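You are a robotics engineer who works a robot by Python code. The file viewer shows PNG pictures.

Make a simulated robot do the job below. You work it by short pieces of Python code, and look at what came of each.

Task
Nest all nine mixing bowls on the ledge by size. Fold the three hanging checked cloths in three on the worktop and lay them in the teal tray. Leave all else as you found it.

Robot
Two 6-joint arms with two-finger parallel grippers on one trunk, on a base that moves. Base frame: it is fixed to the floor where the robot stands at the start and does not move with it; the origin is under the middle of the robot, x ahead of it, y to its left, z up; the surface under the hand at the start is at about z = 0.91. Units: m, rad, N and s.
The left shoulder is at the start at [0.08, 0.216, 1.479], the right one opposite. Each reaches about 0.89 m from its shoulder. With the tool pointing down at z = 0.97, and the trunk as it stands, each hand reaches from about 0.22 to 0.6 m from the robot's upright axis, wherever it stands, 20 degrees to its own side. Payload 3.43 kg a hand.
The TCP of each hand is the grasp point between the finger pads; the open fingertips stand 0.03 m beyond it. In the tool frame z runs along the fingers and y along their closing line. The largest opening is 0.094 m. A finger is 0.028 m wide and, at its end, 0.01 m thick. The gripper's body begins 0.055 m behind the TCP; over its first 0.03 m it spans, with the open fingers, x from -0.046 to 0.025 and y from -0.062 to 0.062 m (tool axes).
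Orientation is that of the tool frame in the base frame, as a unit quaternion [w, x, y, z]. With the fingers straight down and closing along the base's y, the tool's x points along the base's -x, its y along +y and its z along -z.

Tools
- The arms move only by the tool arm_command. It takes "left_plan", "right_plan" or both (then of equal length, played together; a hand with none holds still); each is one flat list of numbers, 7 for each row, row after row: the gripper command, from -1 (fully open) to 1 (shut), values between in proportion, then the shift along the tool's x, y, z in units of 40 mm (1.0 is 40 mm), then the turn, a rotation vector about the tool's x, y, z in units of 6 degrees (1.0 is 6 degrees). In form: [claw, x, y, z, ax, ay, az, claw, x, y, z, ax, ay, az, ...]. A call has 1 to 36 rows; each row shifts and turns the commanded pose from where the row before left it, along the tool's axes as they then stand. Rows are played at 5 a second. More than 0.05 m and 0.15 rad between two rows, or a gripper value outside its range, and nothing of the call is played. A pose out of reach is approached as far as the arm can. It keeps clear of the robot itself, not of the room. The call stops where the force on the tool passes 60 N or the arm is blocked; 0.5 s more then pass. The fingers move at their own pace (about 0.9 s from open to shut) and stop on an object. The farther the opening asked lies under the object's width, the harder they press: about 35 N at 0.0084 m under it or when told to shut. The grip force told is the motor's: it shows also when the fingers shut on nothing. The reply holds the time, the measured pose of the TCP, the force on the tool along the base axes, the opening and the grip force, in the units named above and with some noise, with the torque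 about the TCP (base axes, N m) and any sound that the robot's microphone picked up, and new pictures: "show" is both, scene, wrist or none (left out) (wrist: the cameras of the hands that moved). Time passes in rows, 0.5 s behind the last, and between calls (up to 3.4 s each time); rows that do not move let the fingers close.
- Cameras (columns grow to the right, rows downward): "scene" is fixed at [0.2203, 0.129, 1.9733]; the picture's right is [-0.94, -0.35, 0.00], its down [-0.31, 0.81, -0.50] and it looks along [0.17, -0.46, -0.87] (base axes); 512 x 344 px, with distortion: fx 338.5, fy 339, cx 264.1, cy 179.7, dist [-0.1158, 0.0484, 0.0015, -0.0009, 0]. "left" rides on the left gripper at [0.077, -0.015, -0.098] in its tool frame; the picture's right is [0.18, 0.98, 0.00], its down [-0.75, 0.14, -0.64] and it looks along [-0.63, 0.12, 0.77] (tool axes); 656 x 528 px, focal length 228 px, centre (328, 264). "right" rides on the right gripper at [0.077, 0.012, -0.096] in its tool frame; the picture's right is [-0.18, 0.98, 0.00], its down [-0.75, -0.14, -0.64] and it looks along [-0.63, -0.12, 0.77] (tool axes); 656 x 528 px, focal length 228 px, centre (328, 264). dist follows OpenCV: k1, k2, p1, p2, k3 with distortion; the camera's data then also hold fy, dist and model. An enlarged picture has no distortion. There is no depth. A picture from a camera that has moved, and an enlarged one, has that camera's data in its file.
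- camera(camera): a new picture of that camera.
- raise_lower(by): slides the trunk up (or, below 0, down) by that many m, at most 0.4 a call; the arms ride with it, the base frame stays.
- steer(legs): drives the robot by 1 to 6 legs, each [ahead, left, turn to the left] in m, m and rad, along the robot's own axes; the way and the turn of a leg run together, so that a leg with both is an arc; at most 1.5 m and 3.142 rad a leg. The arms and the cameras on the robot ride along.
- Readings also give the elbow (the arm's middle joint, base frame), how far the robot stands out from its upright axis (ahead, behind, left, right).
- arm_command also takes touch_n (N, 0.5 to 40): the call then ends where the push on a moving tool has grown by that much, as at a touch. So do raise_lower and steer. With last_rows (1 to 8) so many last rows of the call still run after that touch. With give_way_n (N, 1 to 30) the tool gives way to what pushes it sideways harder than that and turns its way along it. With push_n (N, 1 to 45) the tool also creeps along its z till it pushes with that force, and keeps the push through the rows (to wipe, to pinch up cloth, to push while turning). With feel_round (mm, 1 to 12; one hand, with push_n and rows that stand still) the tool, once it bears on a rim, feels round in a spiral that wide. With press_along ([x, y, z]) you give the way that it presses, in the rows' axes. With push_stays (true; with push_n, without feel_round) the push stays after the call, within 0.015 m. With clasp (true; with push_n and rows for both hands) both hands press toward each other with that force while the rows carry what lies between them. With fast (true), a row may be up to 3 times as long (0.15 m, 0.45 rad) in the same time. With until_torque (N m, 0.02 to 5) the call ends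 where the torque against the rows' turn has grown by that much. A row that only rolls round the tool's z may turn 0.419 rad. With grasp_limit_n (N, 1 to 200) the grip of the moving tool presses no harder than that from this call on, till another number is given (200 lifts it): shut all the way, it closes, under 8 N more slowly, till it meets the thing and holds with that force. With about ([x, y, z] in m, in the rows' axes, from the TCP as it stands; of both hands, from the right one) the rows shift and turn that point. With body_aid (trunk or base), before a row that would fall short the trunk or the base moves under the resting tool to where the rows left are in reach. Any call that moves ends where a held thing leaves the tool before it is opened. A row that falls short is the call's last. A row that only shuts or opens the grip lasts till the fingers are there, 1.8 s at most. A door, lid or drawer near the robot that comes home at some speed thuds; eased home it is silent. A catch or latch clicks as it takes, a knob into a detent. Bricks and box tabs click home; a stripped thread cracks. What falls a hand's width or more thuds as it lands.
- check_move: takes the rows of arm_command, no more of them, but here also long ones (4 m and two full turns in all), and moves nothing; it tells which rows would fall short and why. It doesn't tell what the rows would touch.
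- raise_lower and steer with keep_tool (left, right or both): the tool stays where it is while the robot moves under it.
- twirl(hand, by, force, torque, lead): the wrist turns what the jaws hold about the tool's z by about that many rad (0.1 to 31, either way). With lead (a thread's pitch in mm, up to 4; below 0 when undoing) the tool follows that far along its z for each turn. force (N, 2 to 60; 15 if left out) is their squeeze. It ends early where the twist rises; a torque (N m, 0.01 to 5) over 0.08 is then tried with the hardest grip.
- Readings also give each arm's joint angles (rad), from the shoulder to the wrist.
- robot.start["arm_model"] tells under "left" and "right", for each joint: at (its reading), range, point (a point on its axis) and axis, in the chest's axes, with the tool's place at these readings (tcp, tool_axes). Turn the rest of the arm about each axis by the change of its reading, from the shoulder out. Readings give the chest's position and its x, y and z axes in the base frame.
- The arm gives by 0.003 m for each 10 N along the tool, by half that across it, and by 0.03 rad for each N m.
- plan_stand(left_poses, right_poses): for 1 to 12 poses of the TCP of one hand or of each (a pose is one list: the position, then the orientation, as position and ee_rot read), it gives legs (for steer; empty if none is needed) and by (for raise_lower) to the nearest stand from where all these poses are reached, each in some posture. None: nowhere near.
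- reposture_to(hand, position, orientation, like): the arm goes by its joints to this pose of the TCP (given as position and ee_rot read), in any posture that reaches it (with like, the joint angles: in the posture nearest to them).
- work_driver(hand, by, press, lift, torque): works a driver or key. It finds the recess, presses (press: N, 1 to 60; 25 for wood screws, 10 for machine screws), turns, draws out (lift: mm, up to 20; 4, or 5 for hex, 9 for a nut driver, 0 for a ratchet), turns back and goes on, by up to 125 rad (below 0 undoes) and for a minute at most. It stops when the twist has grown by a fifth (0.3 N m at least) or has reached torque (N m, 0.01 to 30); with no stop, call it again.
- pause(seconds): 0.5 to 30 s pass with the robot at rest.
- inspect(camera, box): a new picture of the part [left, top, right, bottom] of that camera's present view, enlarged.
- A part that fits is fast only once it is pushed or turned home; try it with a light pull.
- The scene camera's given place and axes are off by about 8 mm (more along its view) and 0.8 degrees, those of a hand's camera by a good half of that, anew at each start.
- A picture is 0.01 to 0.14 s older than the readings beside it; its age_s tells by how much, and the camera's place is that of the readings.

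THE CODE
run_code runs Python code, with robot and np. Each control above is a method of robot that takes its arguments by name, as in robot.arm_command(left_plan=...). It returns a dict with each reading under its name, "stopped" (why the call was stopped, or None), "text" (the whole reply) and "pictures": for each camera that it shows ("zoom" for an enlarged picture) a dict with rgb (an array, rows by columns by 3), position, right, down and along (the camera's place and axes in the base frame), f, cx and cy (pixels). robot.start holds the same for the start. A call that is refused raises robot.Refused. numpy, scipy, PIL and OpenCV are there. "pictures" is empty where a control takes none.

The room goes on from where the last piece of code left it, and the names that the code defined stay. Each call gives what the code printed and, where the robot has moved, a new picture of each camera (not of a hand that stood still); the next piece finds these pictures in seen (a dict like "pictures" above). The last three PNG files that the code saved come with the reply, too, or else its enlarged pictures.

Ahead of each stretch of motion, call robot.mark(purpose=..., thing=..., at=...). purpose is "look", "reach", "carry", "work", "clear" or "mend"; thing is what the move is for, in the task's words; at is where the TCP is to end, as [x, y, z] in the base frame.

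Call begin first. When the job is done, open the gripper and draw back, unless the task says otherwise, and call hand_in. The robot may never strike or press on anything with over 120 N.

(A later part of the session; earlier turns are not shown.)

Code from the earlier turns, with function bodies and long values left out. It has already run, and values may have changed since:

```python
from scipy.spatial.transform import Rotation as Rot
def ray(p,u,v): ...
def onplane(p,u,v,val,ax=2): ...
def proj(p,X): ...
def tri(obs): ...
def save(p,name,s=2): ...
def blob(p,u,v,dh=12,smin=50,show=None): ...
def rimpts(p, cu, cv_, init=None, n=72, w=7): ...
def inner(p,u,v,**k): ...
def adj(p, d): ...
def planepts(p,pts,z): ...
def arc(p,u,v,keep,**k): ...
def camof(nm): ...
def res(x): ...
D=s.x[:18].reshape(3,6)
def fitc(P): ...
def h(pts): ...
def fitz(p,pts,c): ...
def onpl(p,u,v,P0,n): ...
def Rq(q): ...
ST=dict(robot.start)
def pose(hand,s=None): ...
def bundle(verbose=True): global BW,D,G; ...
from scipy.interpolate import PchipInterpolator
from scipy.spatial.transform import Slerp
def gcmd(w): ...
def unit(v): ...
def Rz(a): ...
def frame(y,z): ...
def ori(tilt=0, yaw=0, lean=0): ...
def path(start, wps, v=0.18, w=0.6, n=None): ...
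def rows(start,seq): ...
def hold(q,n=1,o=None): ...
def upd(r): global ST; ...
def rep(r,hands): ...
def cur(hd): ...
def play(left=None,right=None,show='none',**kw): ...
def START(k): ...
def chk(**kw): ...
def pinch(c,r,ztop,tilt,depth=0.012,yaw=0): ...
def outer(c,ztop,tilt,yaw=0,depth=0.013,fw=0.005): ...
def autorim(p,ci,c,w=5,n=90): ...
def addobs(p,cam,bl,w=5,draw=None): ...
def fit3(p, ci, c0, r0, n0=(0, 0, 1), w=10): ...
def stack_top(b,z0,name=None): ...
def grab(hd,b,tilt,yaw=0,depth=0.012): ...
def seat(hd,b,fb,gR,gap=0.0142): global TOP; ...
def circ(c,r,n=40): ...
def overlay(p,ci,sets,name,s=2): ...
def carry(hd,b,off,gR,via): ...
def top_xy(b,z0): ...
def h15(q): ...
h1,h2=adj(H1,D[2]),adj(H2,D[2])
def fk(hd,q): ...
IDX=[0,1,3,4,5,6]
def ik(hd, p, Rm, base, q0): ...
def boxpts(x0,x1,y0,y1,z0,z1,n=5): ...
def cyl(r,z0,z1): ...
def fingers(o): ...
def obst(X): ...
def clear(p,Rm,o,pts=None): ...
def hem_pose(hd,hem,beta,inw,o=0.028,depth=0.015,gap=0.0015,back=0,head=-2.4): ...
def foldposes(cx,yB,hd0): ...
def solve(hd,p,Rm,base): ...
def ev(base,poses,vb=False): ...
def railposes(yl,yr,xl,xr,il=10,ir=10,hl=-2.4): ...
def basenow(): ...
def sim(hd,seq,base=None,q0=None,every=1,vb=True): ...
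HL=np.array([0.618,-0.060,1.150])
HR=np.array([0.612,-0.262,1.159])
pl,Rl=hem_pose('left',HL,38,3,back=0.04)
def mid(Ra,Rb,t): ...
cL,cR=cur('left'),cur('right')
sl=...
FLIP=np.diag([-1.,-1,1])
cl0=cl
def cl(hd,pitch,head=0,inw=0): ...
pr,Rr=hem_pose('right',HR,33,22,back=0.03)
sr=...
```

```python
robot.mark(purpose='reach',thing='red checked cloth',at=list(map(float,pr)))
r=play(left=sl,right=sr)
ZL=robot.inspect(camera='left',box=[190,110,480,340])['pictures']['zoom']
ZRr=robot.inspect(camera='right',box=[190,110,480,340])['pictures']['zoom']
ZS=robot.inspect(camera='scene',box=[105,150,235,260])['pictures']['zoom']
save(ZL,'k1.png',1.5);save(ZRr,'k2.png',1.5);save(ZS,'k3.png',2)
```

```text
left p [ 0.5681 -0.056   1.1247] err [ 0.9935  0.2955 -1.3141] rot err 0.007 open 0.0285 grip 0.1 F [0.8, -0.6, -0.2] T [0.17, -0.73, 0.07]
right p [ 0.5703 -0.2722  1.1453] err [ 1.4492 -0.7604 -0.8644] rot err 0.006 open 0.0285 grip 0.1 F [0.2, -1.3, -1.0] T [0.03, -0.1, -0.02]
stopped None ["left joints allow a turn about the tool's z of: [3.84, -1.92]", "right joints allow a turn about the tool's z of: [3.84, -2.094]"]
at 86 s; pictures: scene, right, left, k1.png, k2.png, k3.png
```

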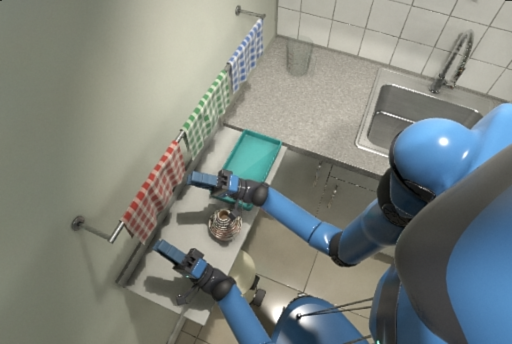

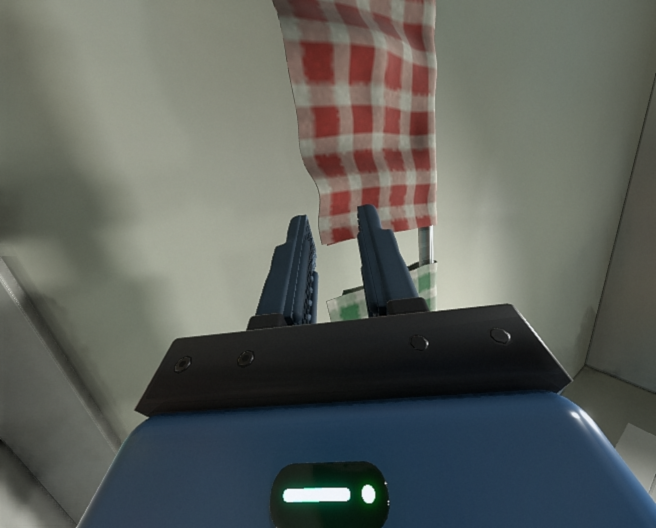

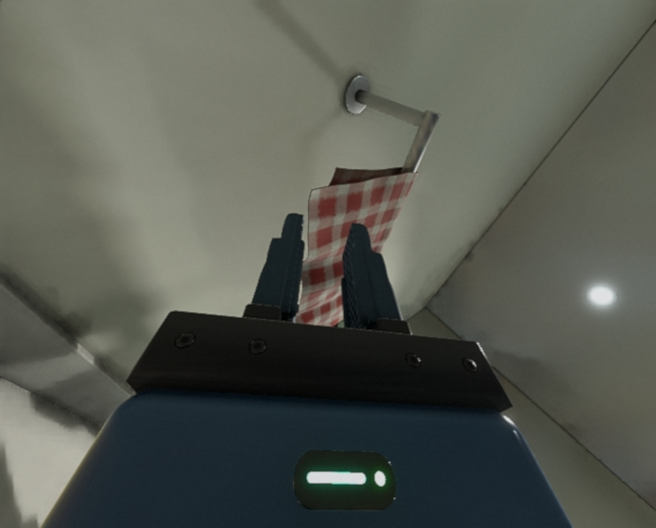

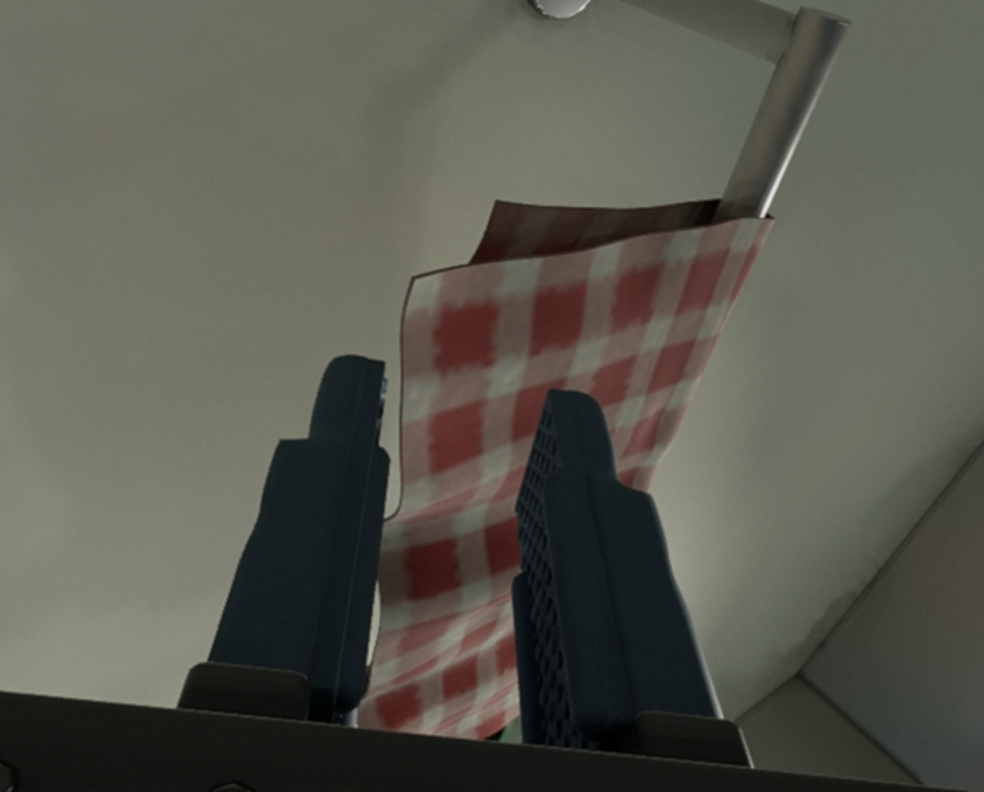

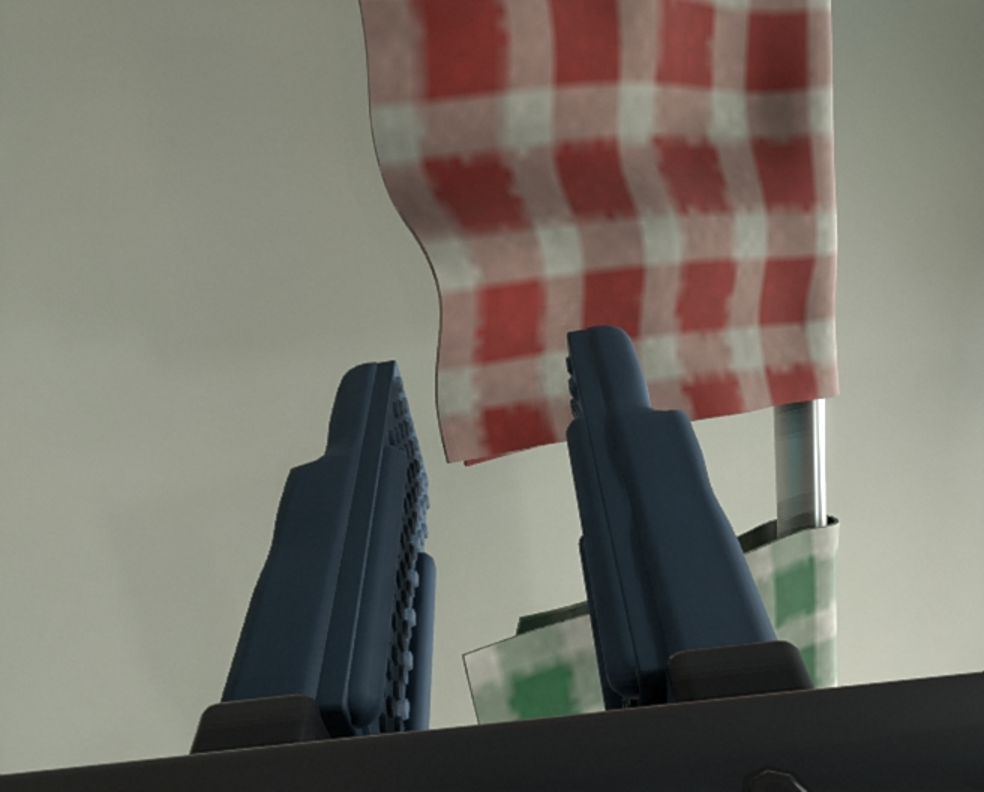

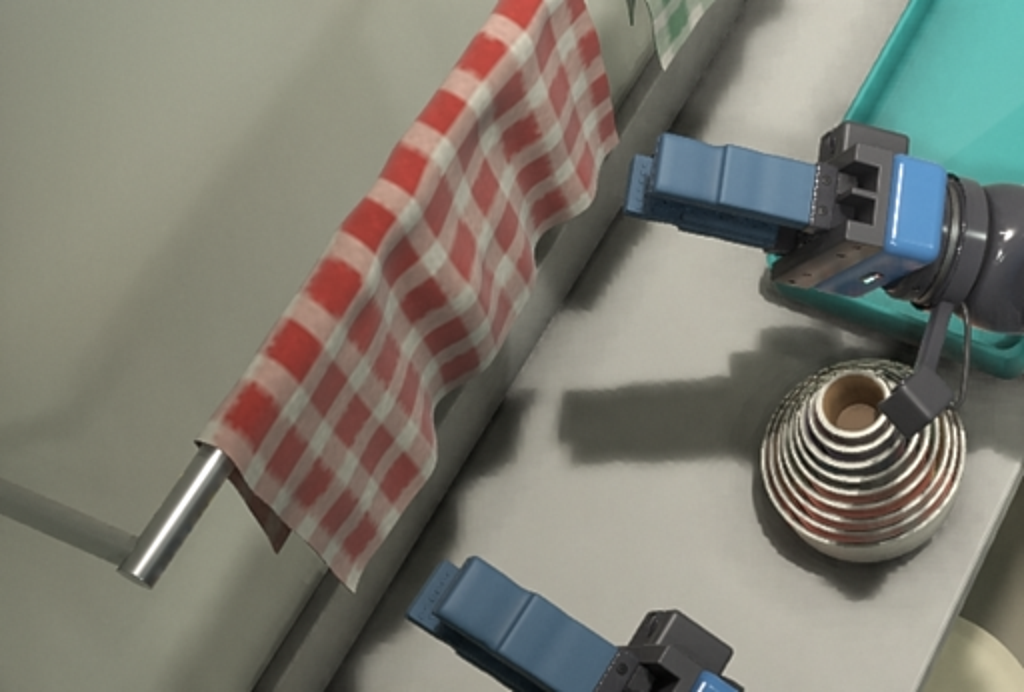

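```python
zl,zr_,zs=adj(ZL,D[1]),adj(ZRr,D[2]),adj(ZS,D[0])
print('near front',tri([(zl,*h15([412,277])),(zs,*h([355,591]))]))
print('near back',tri([(zl,*h15([497,201])),(zs,*h([277,552]))]))
print('far front',tri([(zr_,*h15([447,462])),(zs,*h([619,144])),(h2,*h15([359,175]))]))
print('green front',tri([(zr_,*h15([463,655])),(zs,*h([665,70]))]))
print('green back',tri([(zr_,*h15([521,617])),(zs,*h([632,24]))]))
for x in(0.62,0.625,0.63,0.635): print('far back',onplane(zr_,*h15([464,464]),x,0),onplane(h2,*h15([340,224]),x,0))
def hemcurve(pa,qa,pb,qb):
    # points qa of picture pa, matched on the polyline qb of picture pb
    from scipy.interpolate import interp1d
    qb=np.array(qb,float);t=np.linspace(0,len(qb)-1,300);Q=interp1d(np.arange(len(qb)),qb,axis=0)(t)
    for a in qa:
        res=[tri([(pa,*a),(pb,*q)]) for q in Q];i=int(np.argmin([x[1][0] for x in res]));print('  ',res[i][0],'%.4f'%res[i][1][0])
print('left hem');hemcurve(zl,[h15(q) for q in([403,315],[400,380],[400,440])],zs,[h(q) for q in([355,591],[372,555],[400,518],[432,470],[436,450])])
print('right hem');hemcurve(zr_,[h15(q) for q in([439,415],[437,365],[440,300])],zs,[h(q) for q in([619,144],[605,162],[595,190],[588,207],[560,222],[540,237])])
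```

```text
near front (array([ 0.6205, -0.0417,  1.1491]), [0.0013961980608670204, 0.001396198060867108])
near back (array([ 0.6406, -0.0381,  1.1864]), [0.0009248188871096326, 0.0009248188871096645])
far front (array([ 0.6124, -0.275 ,  1.1583]), [0.0005707121681293591, 0.0009965754548116527, 0.0013119351931293092])
green front (array([ 0.6119, -0.3204,  1.1545]), [0.0008573827328434235, 0.0008573827328434519])
green back (array([ 0.6266, -0.3254,  1.1791]), [0.0006957350394354279, 0.0006957350394352023])
far back [ 0.62   -0.2784  1.1655] [ 0.62   -0.2775  1.1718]
far back [ 0.625 -0.28   1.168] [ 0.625  -0.2745  1.1731]
far back [ 0.63   -0.2816  1.1705] [ 0.63   -0.2714  1.1744]
far back [ 0.635  -0.2832  1.1731] [ 0.635  -0.2683  1.1758]
left hem
   [ 0.6207 -0.0486  1.1481] 0.0000
   [ 0.6199 -0.0648  1.1499] 0.0000
   [ 0.6173 -0.0802  1.151 ] 0.0000
right hem
   [ 0.6131 -0.2646  1.1579] 0.0000
   [ 0.6116 -0.2543  1.1585] 0.0000
   [ 0.6091 -0.2419  1.16  ] 0.0000
at 86 s; pictures: none, as the robot has not moved
```

```python
BODY=np.vstack([boxpts(-.046,.025,-.062,.062,-.085,-.055,7),boxpts(-.046,.028,-.05,.05,-.125,-.085,7),boxpts(.06,.097,-.03,.03,-.12,-.08,3),cyl(.04,-.245,-.125)])
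HL=np.array([0.620,-0.060,1.1495]);HR=np.array([0.6125,-0.259,1.1583])
pl,Rl=hem_pose('left',HL,38,3,depth=0.017,gap=0.002);pr,Rr=hem_pose('right',HR,33,12,depth=0.011,gap=0.002)
sl=path(cur('left'),[(pl,Rl,0.028)],v=0.05);sr=path(cur('right'),[(pr,Rr,0.028)],n=len(sl))
sim('left',sl,vb=False);sim('right',sr,vb=False)
robot.mark(purpose='reach',thing='red checked cloth',at=list(map(float,pr)))
def shut(s,steps=(0.018,0.008,0,0)):
    return s+hold(s[-1],1)+[[s[-1][0],s[-1][1],o] for o in steps]
r=play(left=shut(sl),right=shut(sr))
def look(box=[190,110,480,340],sb=None,s=1.5):
    out=[robot.inspect(camera=c,box=box)['pictures']['zoom'] for c in('left','right')]
    save(out[0],'k1.png',s);save(out[1],'k2.png',s)
    if sb: out.append(robot.inspect(camera='scene',box=sb)['pictures']['zoom']);save(out[2],'k3.png',2)
    return out
K=look(sb=[105,150,235,260])
```

```text
left 6 rows; margin 0.18 step 0.01 err 0.000 {'ledge': 0.038, 'arm-ledge': 0.042} q end [-0.62  0.31  0.99 -2.68 -1.05  0.96]
right 6 rows; margin 0.27 step 0.06 err 0.000 {'stack': 0.024, 'arm-stack': 0.028} q end [ 0.24  0.    1.47  2.59 -0.78 -1.05]
left p [ 0.6021 -0.0578  1.1512] err [-0.3815 -0.1057  0.2222] rot err 0.004 open 0.0016 grip 35.2 F [-1.0, 0.4, -0.9] T [0.24, -0.59, -0.05]
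right p [ 0.5893 -0.2642  1.1589] err [-1.0374  0.1139  0.527 ] rot err 0.001 open 0.0019 grip 27.9 F [0.2, -0.2, 1.0] T [-0.07, 0.3, -0.05]
stopped None ["left joints allow a turn about the tool's z of: [3.84, -1.92]", "right joints allow a turn about the tool's z of: [4.014, -1.92]"]
at 90 s; pictures: scene, right, left, k1.png, k2.png, k3.png
```

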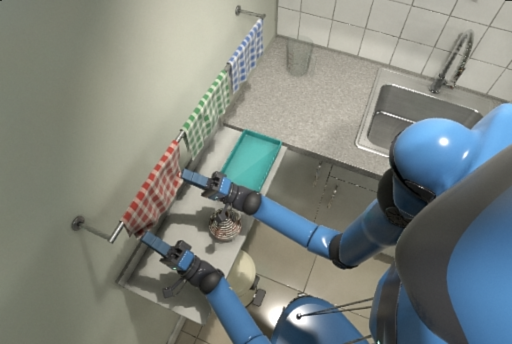

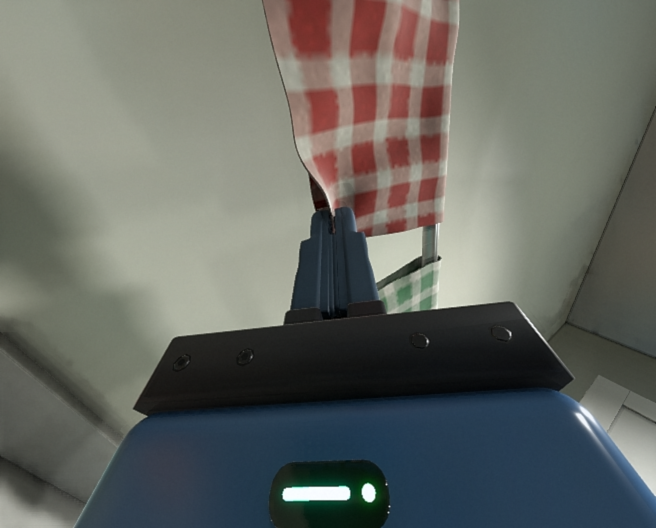

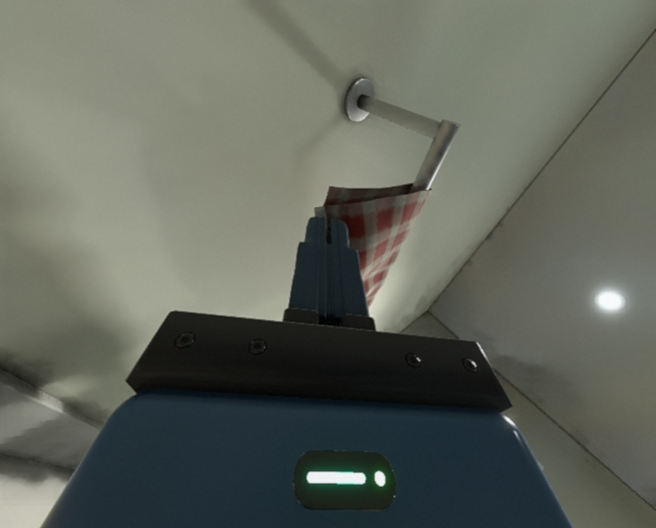

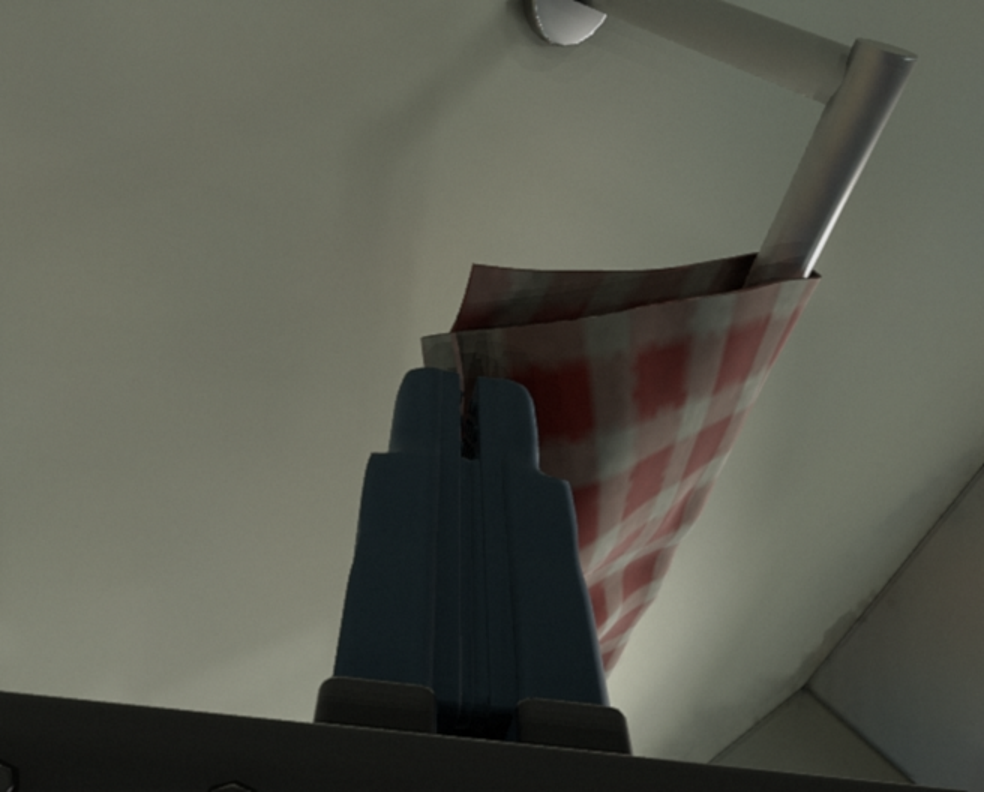

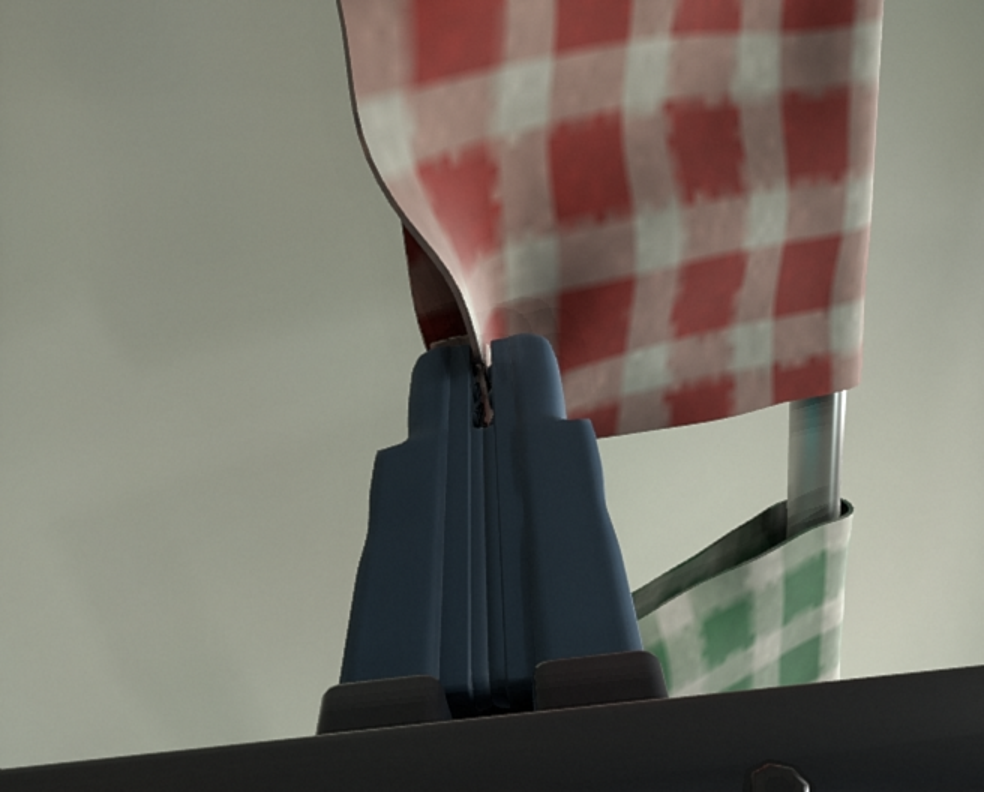

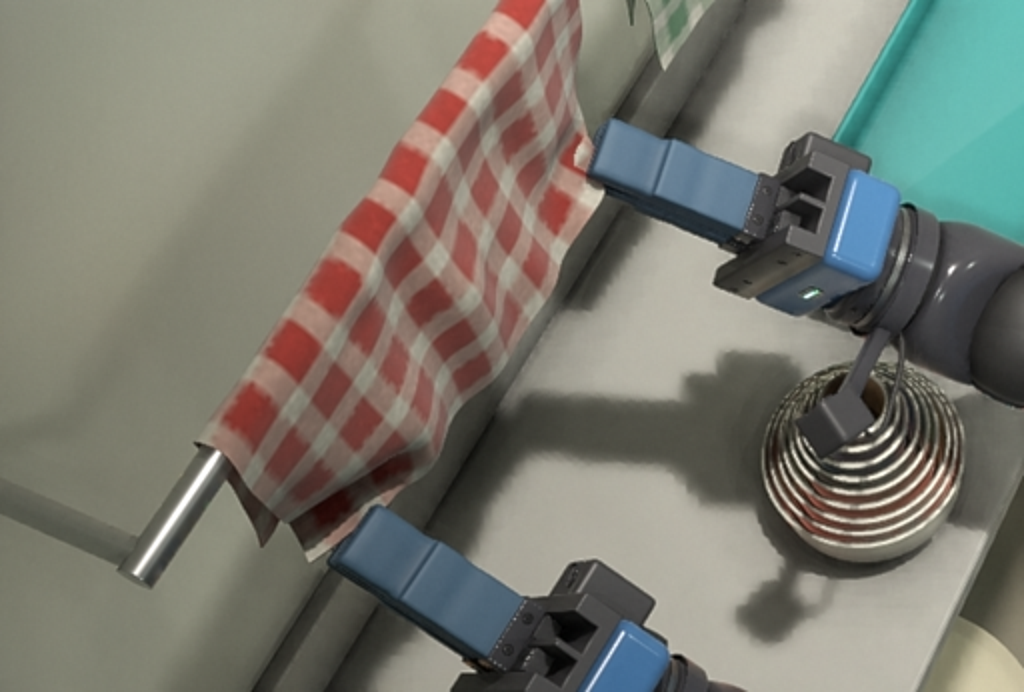

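```python
def tipof(q): return q[0]+0.03*q[1][:,2]
def wp(tip,Rm,o=None,v=None):
    w_=(np.array(tip,float)-0.03*Rm[:,2],Rm,o)
    return w_+((v,) if v else ())
tL,tR=tipof(cur('left')),tipof(cur('right'));print(tL,tR,np.linalg.norm(tL-tR))
def both(L,R,**k):
    a=path(cur('left'),L,**k);b=path(cur('right'),R,**k);n=max(len(a),len(b))
    k2={x:y for x,y in k.items() if x!='n'}
    return path(cur('left'),L,n=n,**k2),path(cur('right'),R,n=n,**k2)
def sync(startL,startR,WL,WR,v=0.15,w=0.55,vs=None):
    # two hands on one clock: the waypoints are passed together
    T=[0];A=[list(startL)];B=[list(startR)]
    for i,(a,b) in enumerate(zip(WL,WR)):
        vv=v if vs is None or vs[i] is None else vs[i]
        a=[a[0],a[1],A[-1][2] if a[2] is None else a[2]];b=[b[0],b[1],B[-1][2] if b[2] is None else b[2]]
        T.append(T[-1]+max([0.02]+[x for u,u0 in((a,A[-1]),(b,B[-1])) for x in(np.linalg.norm(tipof(u)-tipof(u0))/vv,Rot.from_matrix(u0[1].T@u[1]).magnitude()/w,abs(u[2]-u0[2])/0.1)]))
        A.append(a);B.append(b)
    T=np.array(T);N=int(np.ceil(T[-1]/0.2+1))
    while True:
        sp=np.ones(N)
        if N>=3: sp[0]=sp[-1]=0.5
        t=np.minimum(np.cumsum(sp)/sp.sum()*T[-1],T[-1]);outs=[];ok=True
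        for X in(A,B):
            fp=PchipInterpolator(T,np.array([tipof(x) for x in X]));fr=Slerp(T,Rot.from_matrix(np.array([x[1] for x in X])))
            o=[[fp(x)-0.03*fr(x).as_matrix()[:,2],fr(x).as_matrix(),float(np.interp(x,T,[y[2] for y in X]))] for x in t];al=[X[0]]+o
            ok&=all(np.linalg.norm(b[0]-a[0])<0.048 and Rot.from_matrix(a[1].T@b[1]).magnitude()<0.145 for a,b in zip(al,al[1:]));outs.append(o)
        if ok: return outs
        N+=1
H0=-2.4
def two(c,pitch,head,half,il=0,ir=0,o=None,oR=None):
    e=Rz(head)@[0,half,0];c=np.array(c,float)
    return wp(c+e,cl('left',pitch,head,il),o),wp(c-e,cl('right',pitch,head,ir),o if oR is None else oR)
def go2(L,start=None,**k):
    s=start or (cur('left'),cur('right'))
    return sync(s[0],s[1],[a for a,b in L],[b for a,b in L],**k)
half=np.linalg.norm(tL-tR)/2;yc=(tL[1]+tR[1])/2
sl,sr=go2([two((0.575,yc,1.195),28,H0,half,3,13),two((0.525,yc+0.003,1.245),18,H0,half+0.001,3,14)],v=0.12)
sim('left',sl,vb=False);sim('right',sr,vb=False)
robot.mark(purpose='carry',thing='red checked cloth',at=list(map(float,sr[-1][0])))
r=play(left=sl,right=sr)
K=look(sb=[105,150,235,260])
```

```text
[ 0.6255 -0.0604  1.1697] [ 0.6142 -0.259   1.1749] 0.19902701431315434
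left 7 rows; margin 0.23 step 0.20 err 0.000 {} q end [-0.83 -0.04  1.91 -1.71 -0.7  -0.11]
right 7 rows; margin 0.31 step 0.24 err 0.000 {'stack': 0.034, 'arm-stack': 0.04} q end [ 0.38 -0.31  2.16  1.7  -0.57 -0.03]
left p [ 0.5012 -0.0531  1.2369] err [0.3928 0.3804 1.1578] rot err 0.004 open 0.0016 grip 35.1 F [-0.3, -0.3, -0.9] T [0.27, -0.75, 0.04]
right p [ 0.4928 -0.2632  1.2362] err [-0.0271 -0.0151  0.1951] rot err 0.003 open 0.0019 grip 28.3 F [1.7, -0.8, -2.8] T [0.25, -0.21, -0.13]
stopped None ["left joints allow a turn about the tool's z of: [2.793, -3.142]", "right joints allow a turn about the tool's z of: [2.967, -2.967]"]
at 93 s; pictures: scene, right, left, k1.png, k2.png, k3.png
```

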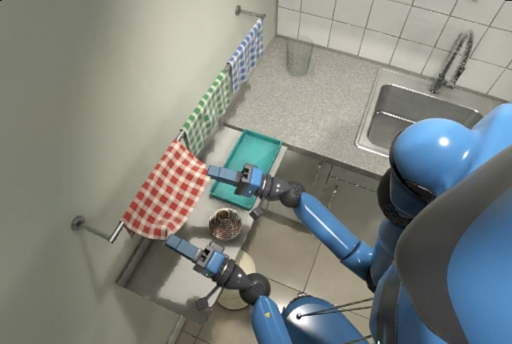

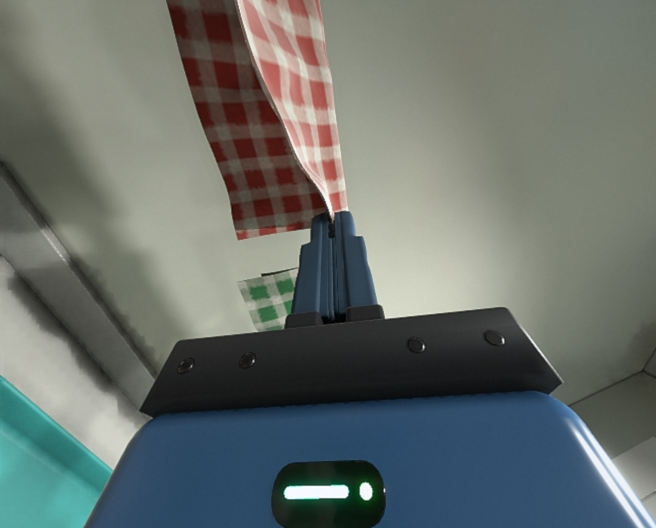

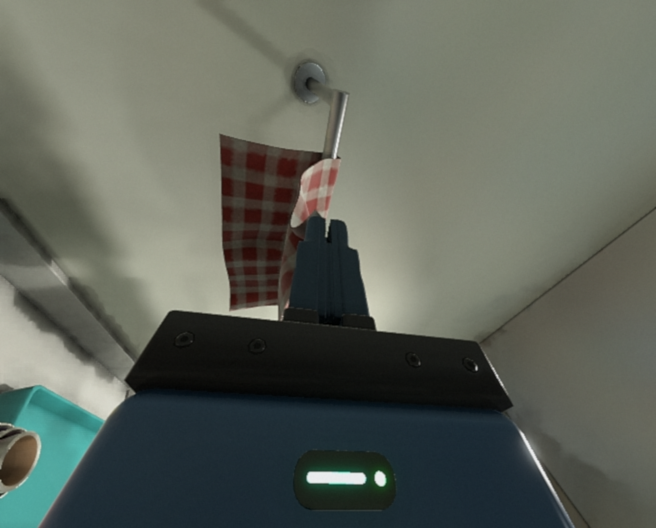

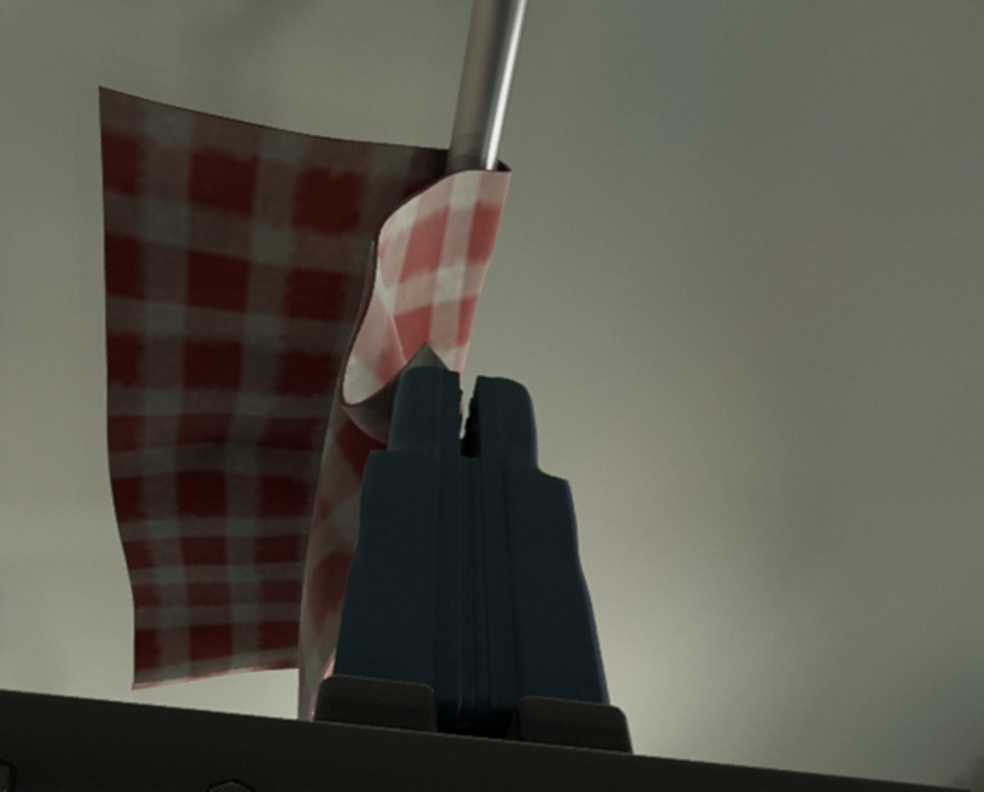

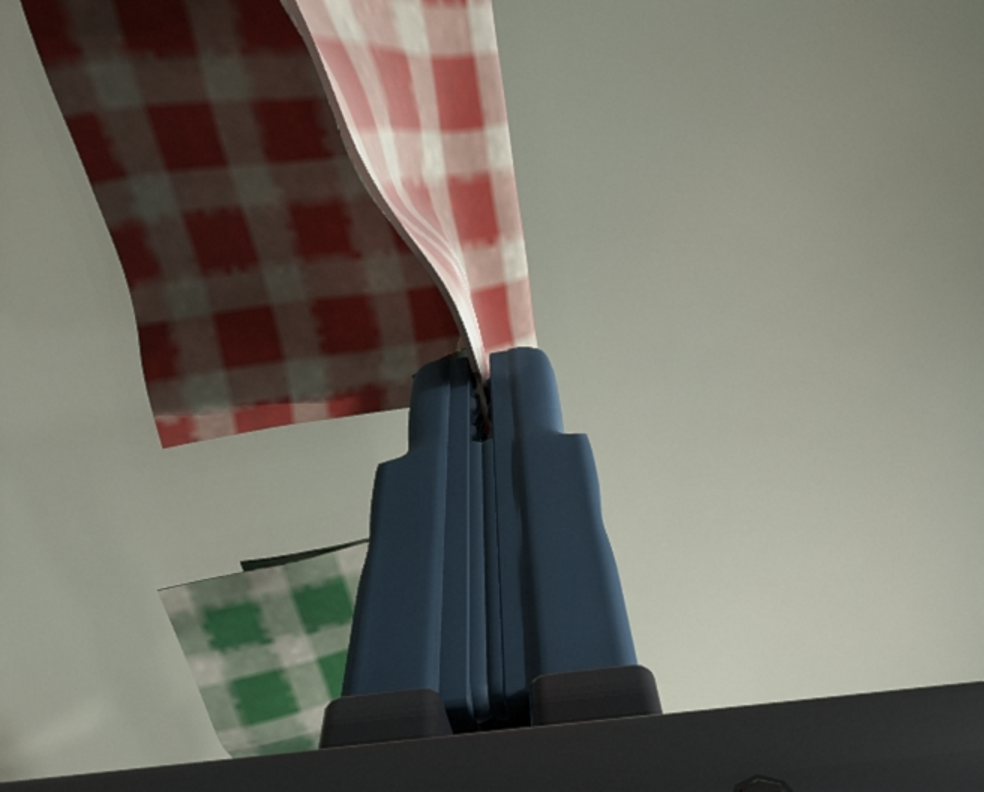

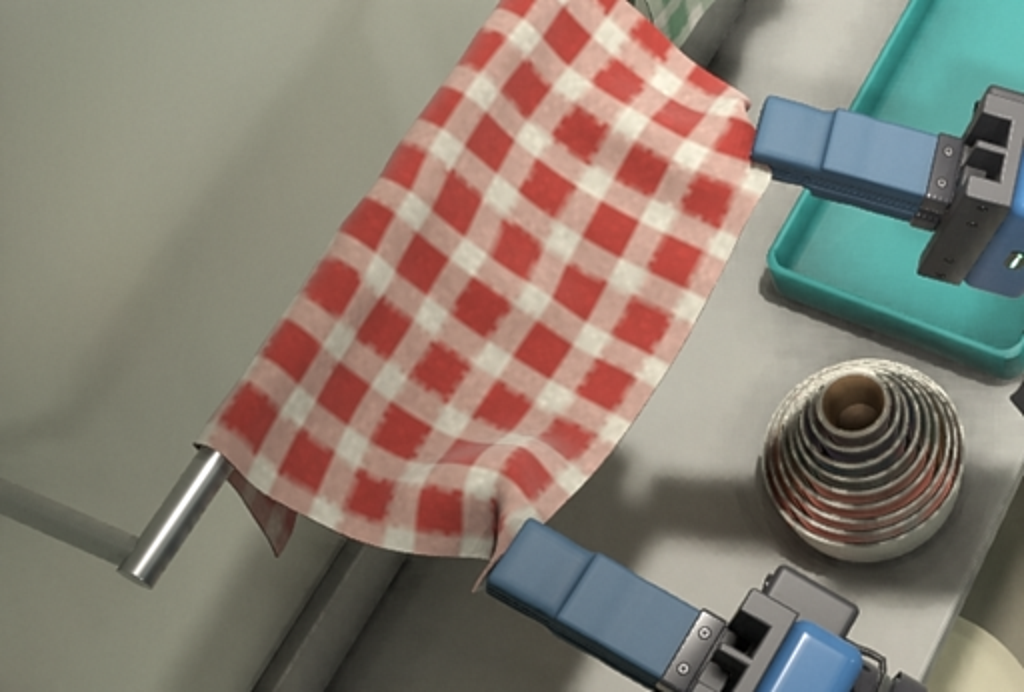

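```python
for end in ((0.385,yc+0.005,1.285),(0.40,yc+0.02,1.30)):
    sl,sr=go2([two((0.46,yc+0.005,1.275),10,H0,0.103,3,15),two(end,0,H0,0.104,3,18)],v=0.11)
    sim('left',sl,vb=False);sim('right',sr,vb=False);chk(left=sl,right=sr)
```

```text
left 8 rows; margin 0.17 step 0.14 err 0.000 {} q end [-1.27 -0.14  2.39 -1.32 -1.27 -0.72]
right 8 rows; margin 0.00 step 0.16 err 0.121 {} q end [ 0.98 -0.53  2.57  1.51 -1.29  0.46]
left hand would fall short: row 5, 6, 7, 8 (row 5: the arm would meet the robot's body; short by 0.012 m and 0.035 rad; no clear posture reaches the last pose from here; it does with the base -0.1 m ahead and 0.0 to the left; it does with the tool turned by [-0.035, -0.367, -0.367] rad about the base axes; with body_aid the robot looks for a place from which the rows are in reach)
right hand would fall short: row 2, 3, 4, 5, 6, 7, 8 (row 2: the arm would meet the robot's body; short by 0.004 m and 0.0 rad; the last pose is in reach with the trunk moved by -0.45 m; with body_aid the robot looks for a place from which the rows are in reach)
left 8 rows; margin 0.12 step 0.12 err 0.000 {} q end [-1.19 -0.14  2.45 -1.24 -1.23 -0.79]
right 8 rows; margin 0.00 step 0.13 err 0.170 {} q end [ 0.83 -0.51  2.57  1.47 -1.17  0.48]
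left hand would fall short: row 5, 6, 7, 8 (row 5: the arm would meet the robot's body; short by 0.005 m and 0.017 rad; no clear posture reaches the last pose from here; it does with the base -0.1 m ahead and 0.0 to the left; it does with the tool turned by [0.0, 0.0, -0.262] rad about the base axes; with body_aid the robot looks for a place from which the rows are in reach)
right hand would fall short: row 2, 3, 4, 5, 6, 7, 8 (row 2: the arm would meet the robot's body; short by 0.004 m and 0.0 rad; the last pose is in reach with the trunk moved by -0.45 m; with body_aid the robot looks for a place from which the rows are in reach)
at 93 s; pictures: scene
```

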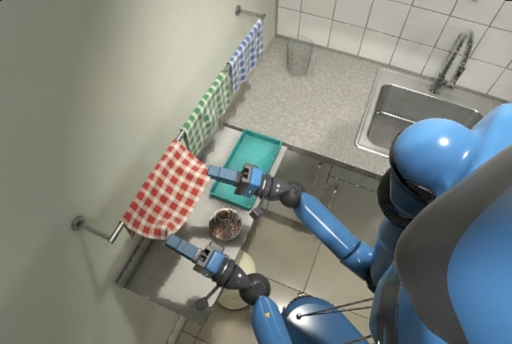

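```python
for end,pt in (((0.50,yc+0.01,1.46),15),((0.485,yc+0.02,1.44),15),((0.50,yc+0.01,1.46),25)):
    sl,sr=go2([two((0.515,yc+0.005,1.33),17,H0,0.103,3,14),two(end,pt,H0,0.104,3,14)],v=0.12)
    sim('left',sl,vb=False);sim('right',sr,vb=False);chk(left=sl,right=sr)
```

```text
left 11 rows; margin 0.18 step 0.12 err 0.000 {} q end [-0.88  0.26  2.39 -0.96 -0.99 -1.17]
right 11 rows; margin 0.00 step 0.14 err 0.163 {} q end [ 0.46  0.06  2.57  0.97 -0.9   1.04]
right hand would fall short: row 8, 9, 10, 11 (row 8: joint 3 at its end (1 is at the shoulder); short by 0.017 m and 0.0 rad; the last pose is in reach with the trunk moved by -0.25 m; with body_aid the robot looks for a place from which the rows are in reach)
left 10 rows; margin 0.14 step 0.12 err 0.000 {} q end [-0.9   0.17  2.43 -1.01 -0.96 -1.11]
right 10 rows; margin 0.00 step 0.15 err 0.190 {} q end [ 0.45 -0.06  2.57  1.07 -0.81  0.89]
right hand would fall short: row 7, 8, 9, 10 (row 7: joint 3 at its end (1 is at the shoulder); short by 0.006 m and 0.0 rad; the last pose is in reach with the trunk moved by -0.3 m; with body_aid the robot looks for a place from which the rows are in reach)
left 11 rows; margin 0.24 step 0.12 err 0.000 {} q end [-0.85  0.18  2.32 -1.14 -0.74 -0.95]
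right 11 rows; margin 0.00 step 0.14 err 0.058 {} q end [ 0.4  -0.04  2.57  1.03 -0.69  0.87]
right hand would fall short: row 9, 10, 11 (row 9: joint 3 at its end (1 is at the shoulder); short by 0.006 m and 0.0 rad; the last pose is in reach with the trunk moved by -0.3 m; with body_aid the robot looks for a place from which the rows are in reach)
at 93 s; pictures: scene
```

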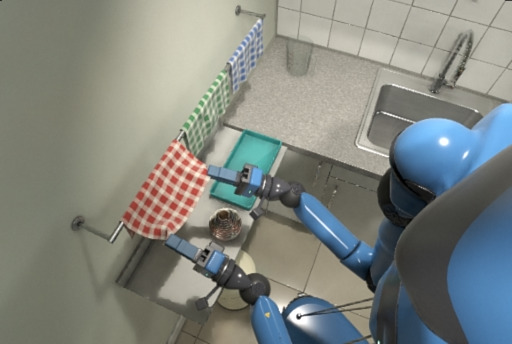

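```python
for end,pt,ir in (((0.505,yc+0.0,1.47),15,35),((0.495,yc,1.46),15,40),((0.515,yc,1.48),20,32),((0.48,yc-0.005,1.44),10,45)):
    sl,sr=go2([two((0.52,yc+0.003,1.33),17,H0,0.103,3,22),two(end,pt,H0,0.104,3,ir)],v=0.12)
    sim('left',sl,vb=False);sim('right',sr,vb=False);chk(left=sl,right=sr)
```

```text
left 11 rows; margin 0.20 step 0.12 err 0.000 {} q end [-0.89  0.3   2.36 -0.96 -1.   -1.19]
right 11 rows; margin 0.09 step 0.14 err 0.000 {} q end [ 0.65  0.28  2.48  1.34 -1.25  1.03]
every row is in reach
left 11 rows; margin 0.19 step 0.12 err 0.000 {} q end [-0.91  0.27  2.37 -0.99 -0.99 -1.15]
right 11 rows; margin 0.13 step 0.14 err 0.000 {} q end [ 0.69  0.27  2.44  1.47 -1.3   0.96]
every row is in reach
left 11 rows; margin 0.25 step 0.13 err 0.000 {} q end [-0.85  0.3   2.32 -0.99 -0.88 -1.13]
right 11 rows; margin 0.10 step 0.15 err 0.000 {} q end [ 0.6   0.25  2.47  1.3  -1.13  0.96]
every row is in reach
left 10 rows; margin 0.17 step 0.14 err 0.000 {} q end [-0.97  0.25  2.4  -1.01 -1.1  -1.16]
right 10 rows; margin 0.15 step 0.14 err 0.000 {} q end [ 0.76  0.29  2.4   1.57 -1.43  0.99]
every row is in reach
at 93 s; pictures: scene
```

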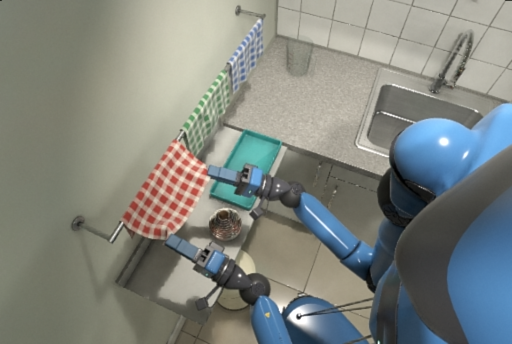

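```python
sl,sr=go2([two((0.52,yc+0.003,1.33),17,H0,0.102,3,20),two((0.497,yc,1.465),16,H0,0.103,3,36)],v=0.10)
t=robot.check_move(left_plan=rows(cur('left'),sl),right_plan=rows(cur('right'),sr))['text'];print(t)
assert t.startswith('every row')
robot.mark(purpose='carry',thing='red checked cloth',at=list(map(float,sr[-1][0])))
r=play(left=sl,right=sr)
K=look(sb=[70,150,235,290])
```

```text
every row is in reach
left p [ 0.4721 -0.0555  1.4557] err [-0.5059 -1.5167 -1.0422] rot err 0.006 open 0.0016 grip 34.9 F [0.5, 1.3, -1.6] T [0.28, -0.76, -0.32]
right p [ 0.4689 -0.2791  1.4589] err [0.2615 0.1184 0.5899] rot err 0.004 open 0.0019 grip 28.4 F [0.7, 0.7, -0.8] T [0.24, -0.05, -0.06]
stopped None ["left joints allow a turn about the tool's z of: [1.745, -4.014]", "right joints allow a turn about the tool's z of: [1.92, -3.84]"]
at 97 s; pictures: scene, right, left, k1.png, k2.png, k3.png
```

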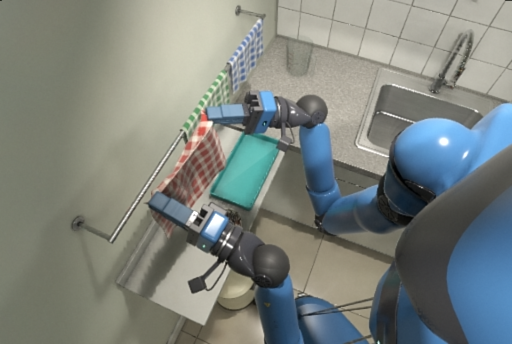

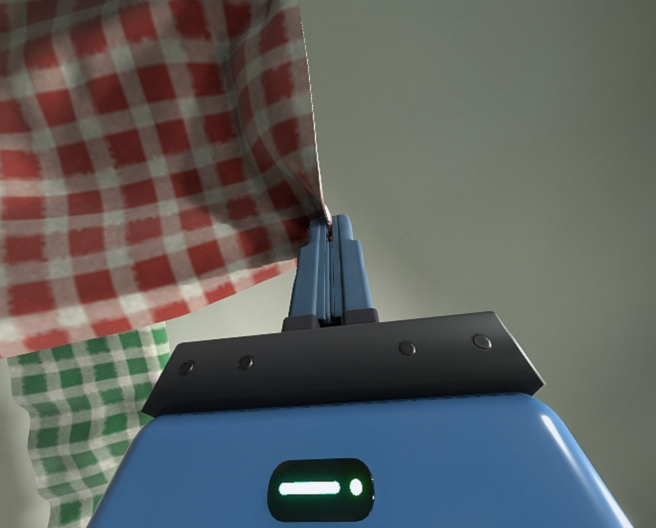

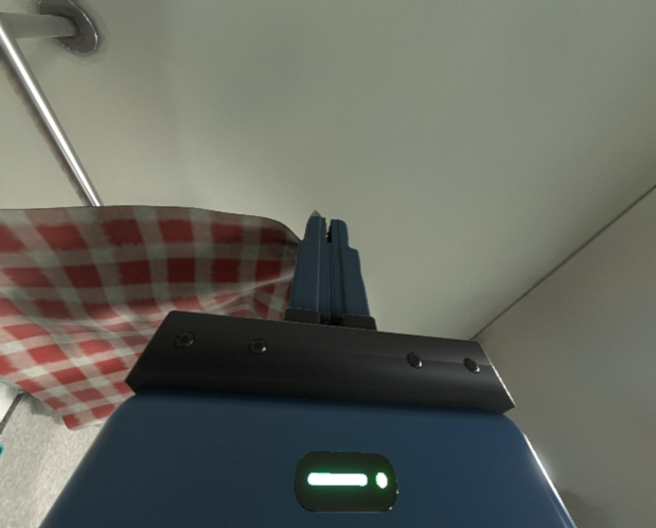

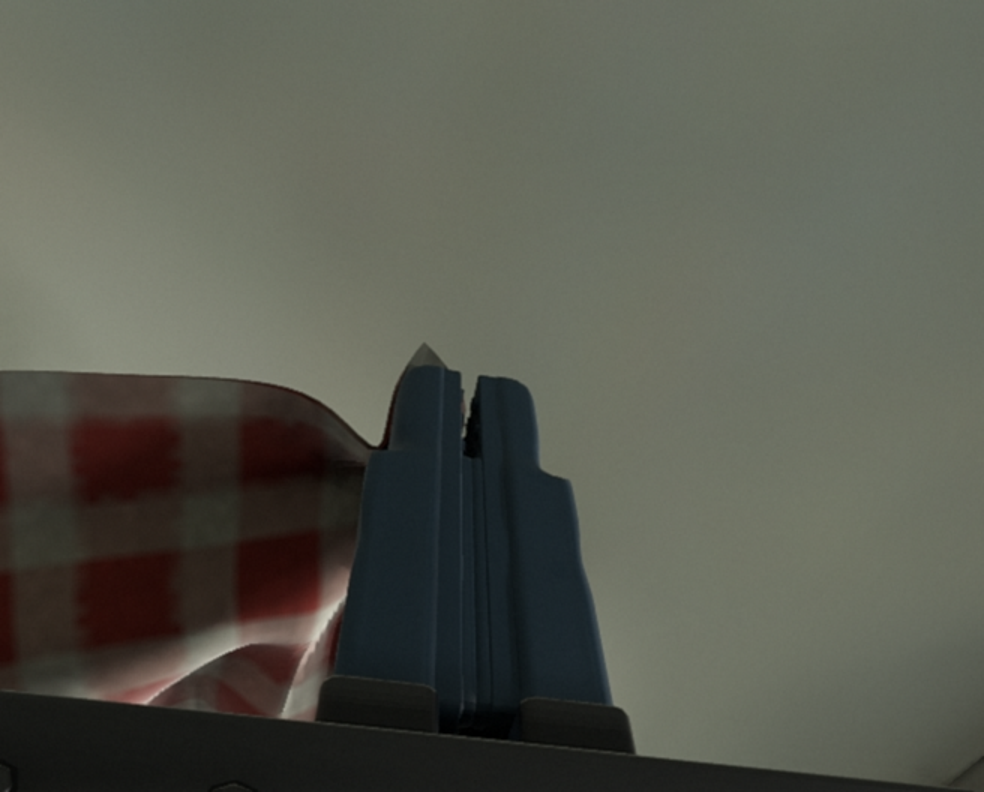

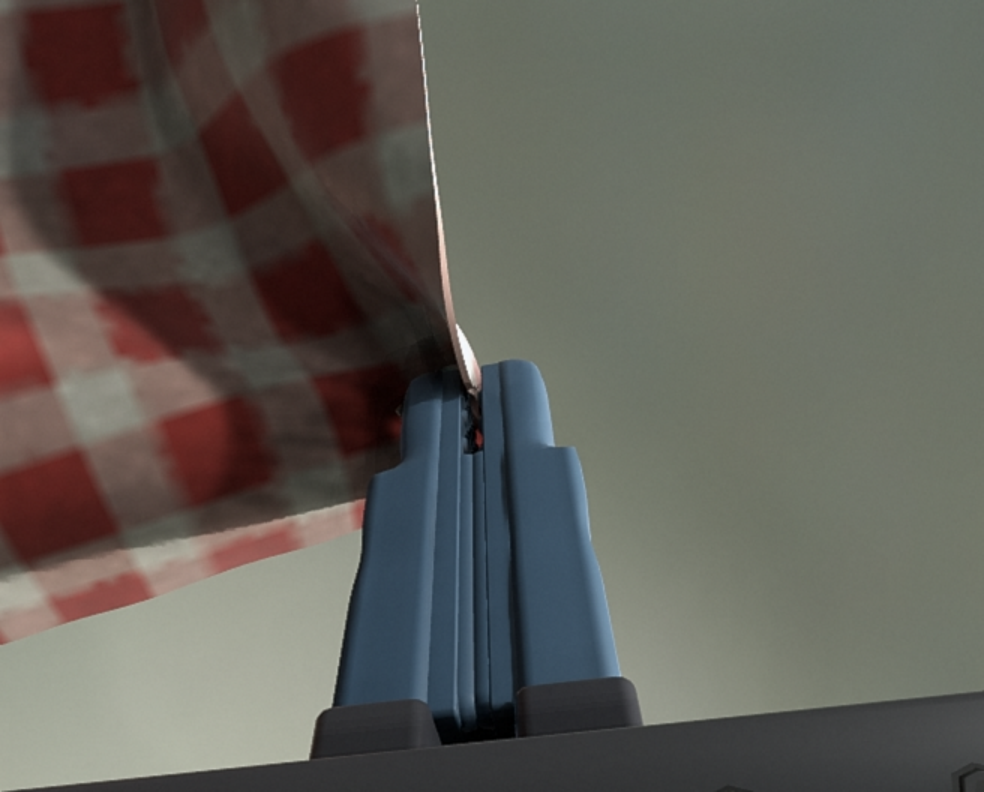

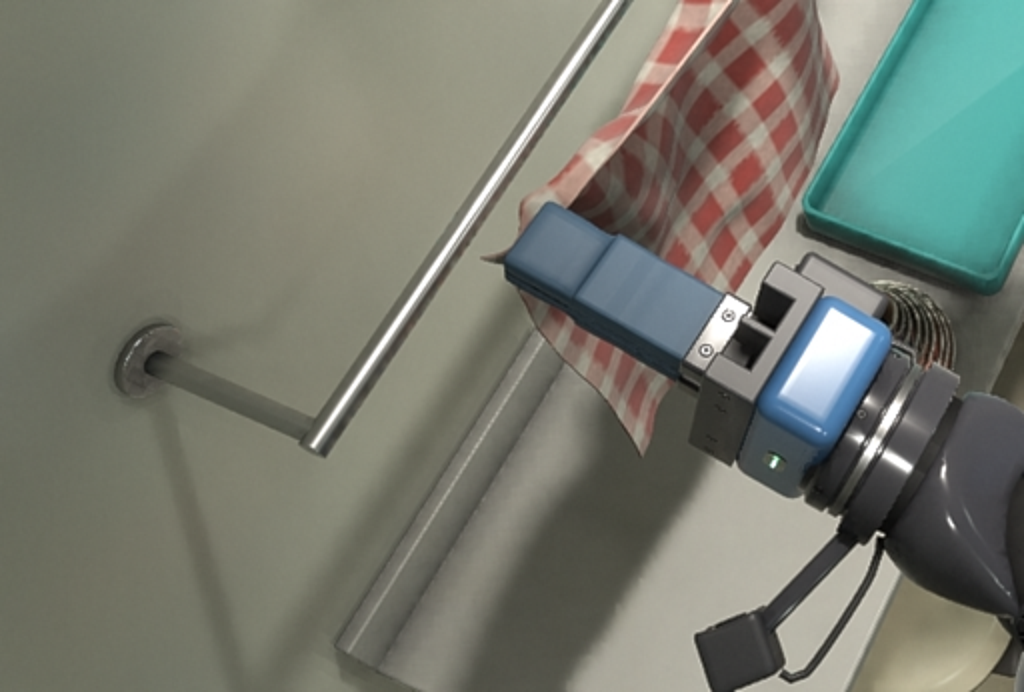

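```python
def solve(hd,p,Rm,base):
    best=None
    seeds=((0,-1.5,-1.57),(-1.3,-1,0),(-2.4,-1,1)) if hd=='left' else ((0,-1.5,1.57),(1.3,-1,0),(2.4,-1,-1),(-0.5,-1.5,2.5))
    for a,b,c in seeds:
        q,e,m,pts=ik(hd,p,Rm,base,[0,0.3,0,1.5,a,b,c])
        if q[5]>0: continue
        sc=m if e<0.003 else -e
        if best is None or sc>best[0]: best=(sc,q,pts)
        if sc>0: break
    return best or (-9,q,pts)
for base in[(-0.01,-0.285,-70,1.478),(-0.01,-0.285,-65,1.478),(-0.01,-0.285,-60,1.478),(-0.01,-0.285,-55,1.478),(-0.01,-0.285,-55,1.44)]:
    print(base,ev(base,foldposes(0.295,-0.685,-92.4)))
print(ST['text'])
```

```text
(-0.01, -0.285, -70, 1.478) [0.19 0.84 0.74 0.29 0.58 0.17 0.52 0.37 0.31 0.46]
(-0.01, -0.285, -65, 1.478) [ 0.21  0.77  0.76  0.32 -0.    0.15  0.53  0.36  0.28  0.4 ]
(-0.01, -0.285, -60, 1.478) [ 0.24  0.57  0.79  0.35 -0.07  0.12  0.55  0.36  0.27  0.36]
(-0.01, -0.285, -55, 1.478) [ 0.27 -0.02  0.82  0.38 -0.14  0.1   0.56  0.36  0.25  0.32]
(-0.01, -0.285, -55, 1.44) [ 0.18  0.59  0.71  0.26 -0.07  0.    0.61  0.4   0.13  0.21]
clock: 95.6
left_position: [0.4721, -0.0555, 1.4557]
left_ee_rot: [0.587, 0.449, 0.399, 0.543]
left_ft_force: [0.5, 1.3, -1.6]
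left_ft_torque: [0.28, -0.76, -0.32]
left_opening: 0.0016
left_finger_force: 34.9
left_joint angles: [-0.909, 0.271, 0.0, 2.365, -1.004, -0.974, -1.15]
left_elbow: [0.161, 0.111, 1.139]
right_position: [0.4689, -0.2791, 1.4589]
right_ee_rot: [0.419, 0.241, 0.575, 0.661]
right_ft_force: [0.7, 0.7, -0.8]
right_ft_torque: [0.24, -0.05, -0.06]
right_opening: 0.0019
right_finger_force: 28.4
right_joint angles: [0.668, 0.251, 0.0, 2.48, 1.391, -1.248, 0.988]
right_elbow: [0.179, -0.294, 1.137]
left joints allow a turn about the tool's z of: [1.745, -4.014]
right joints allow a turn about the tool's z of: [1.92, -3.84]
trunk travel left (down, up): [-0.81, 0.03]
robot x, y, heading: [-0.0006, -0.0015, 0.004]
stands out: [0.5, 0.33, 0.31, 0.46]
chest position: [0.0001, -0.0002, 1.4784]
chest axes: [[1.0, 0.0, -0.0001], [0.0, 1.0, 0.0001], [0.0001, -0.0001, 1.0]]
at 97 s; pictures: none, as the robot has not moved
```

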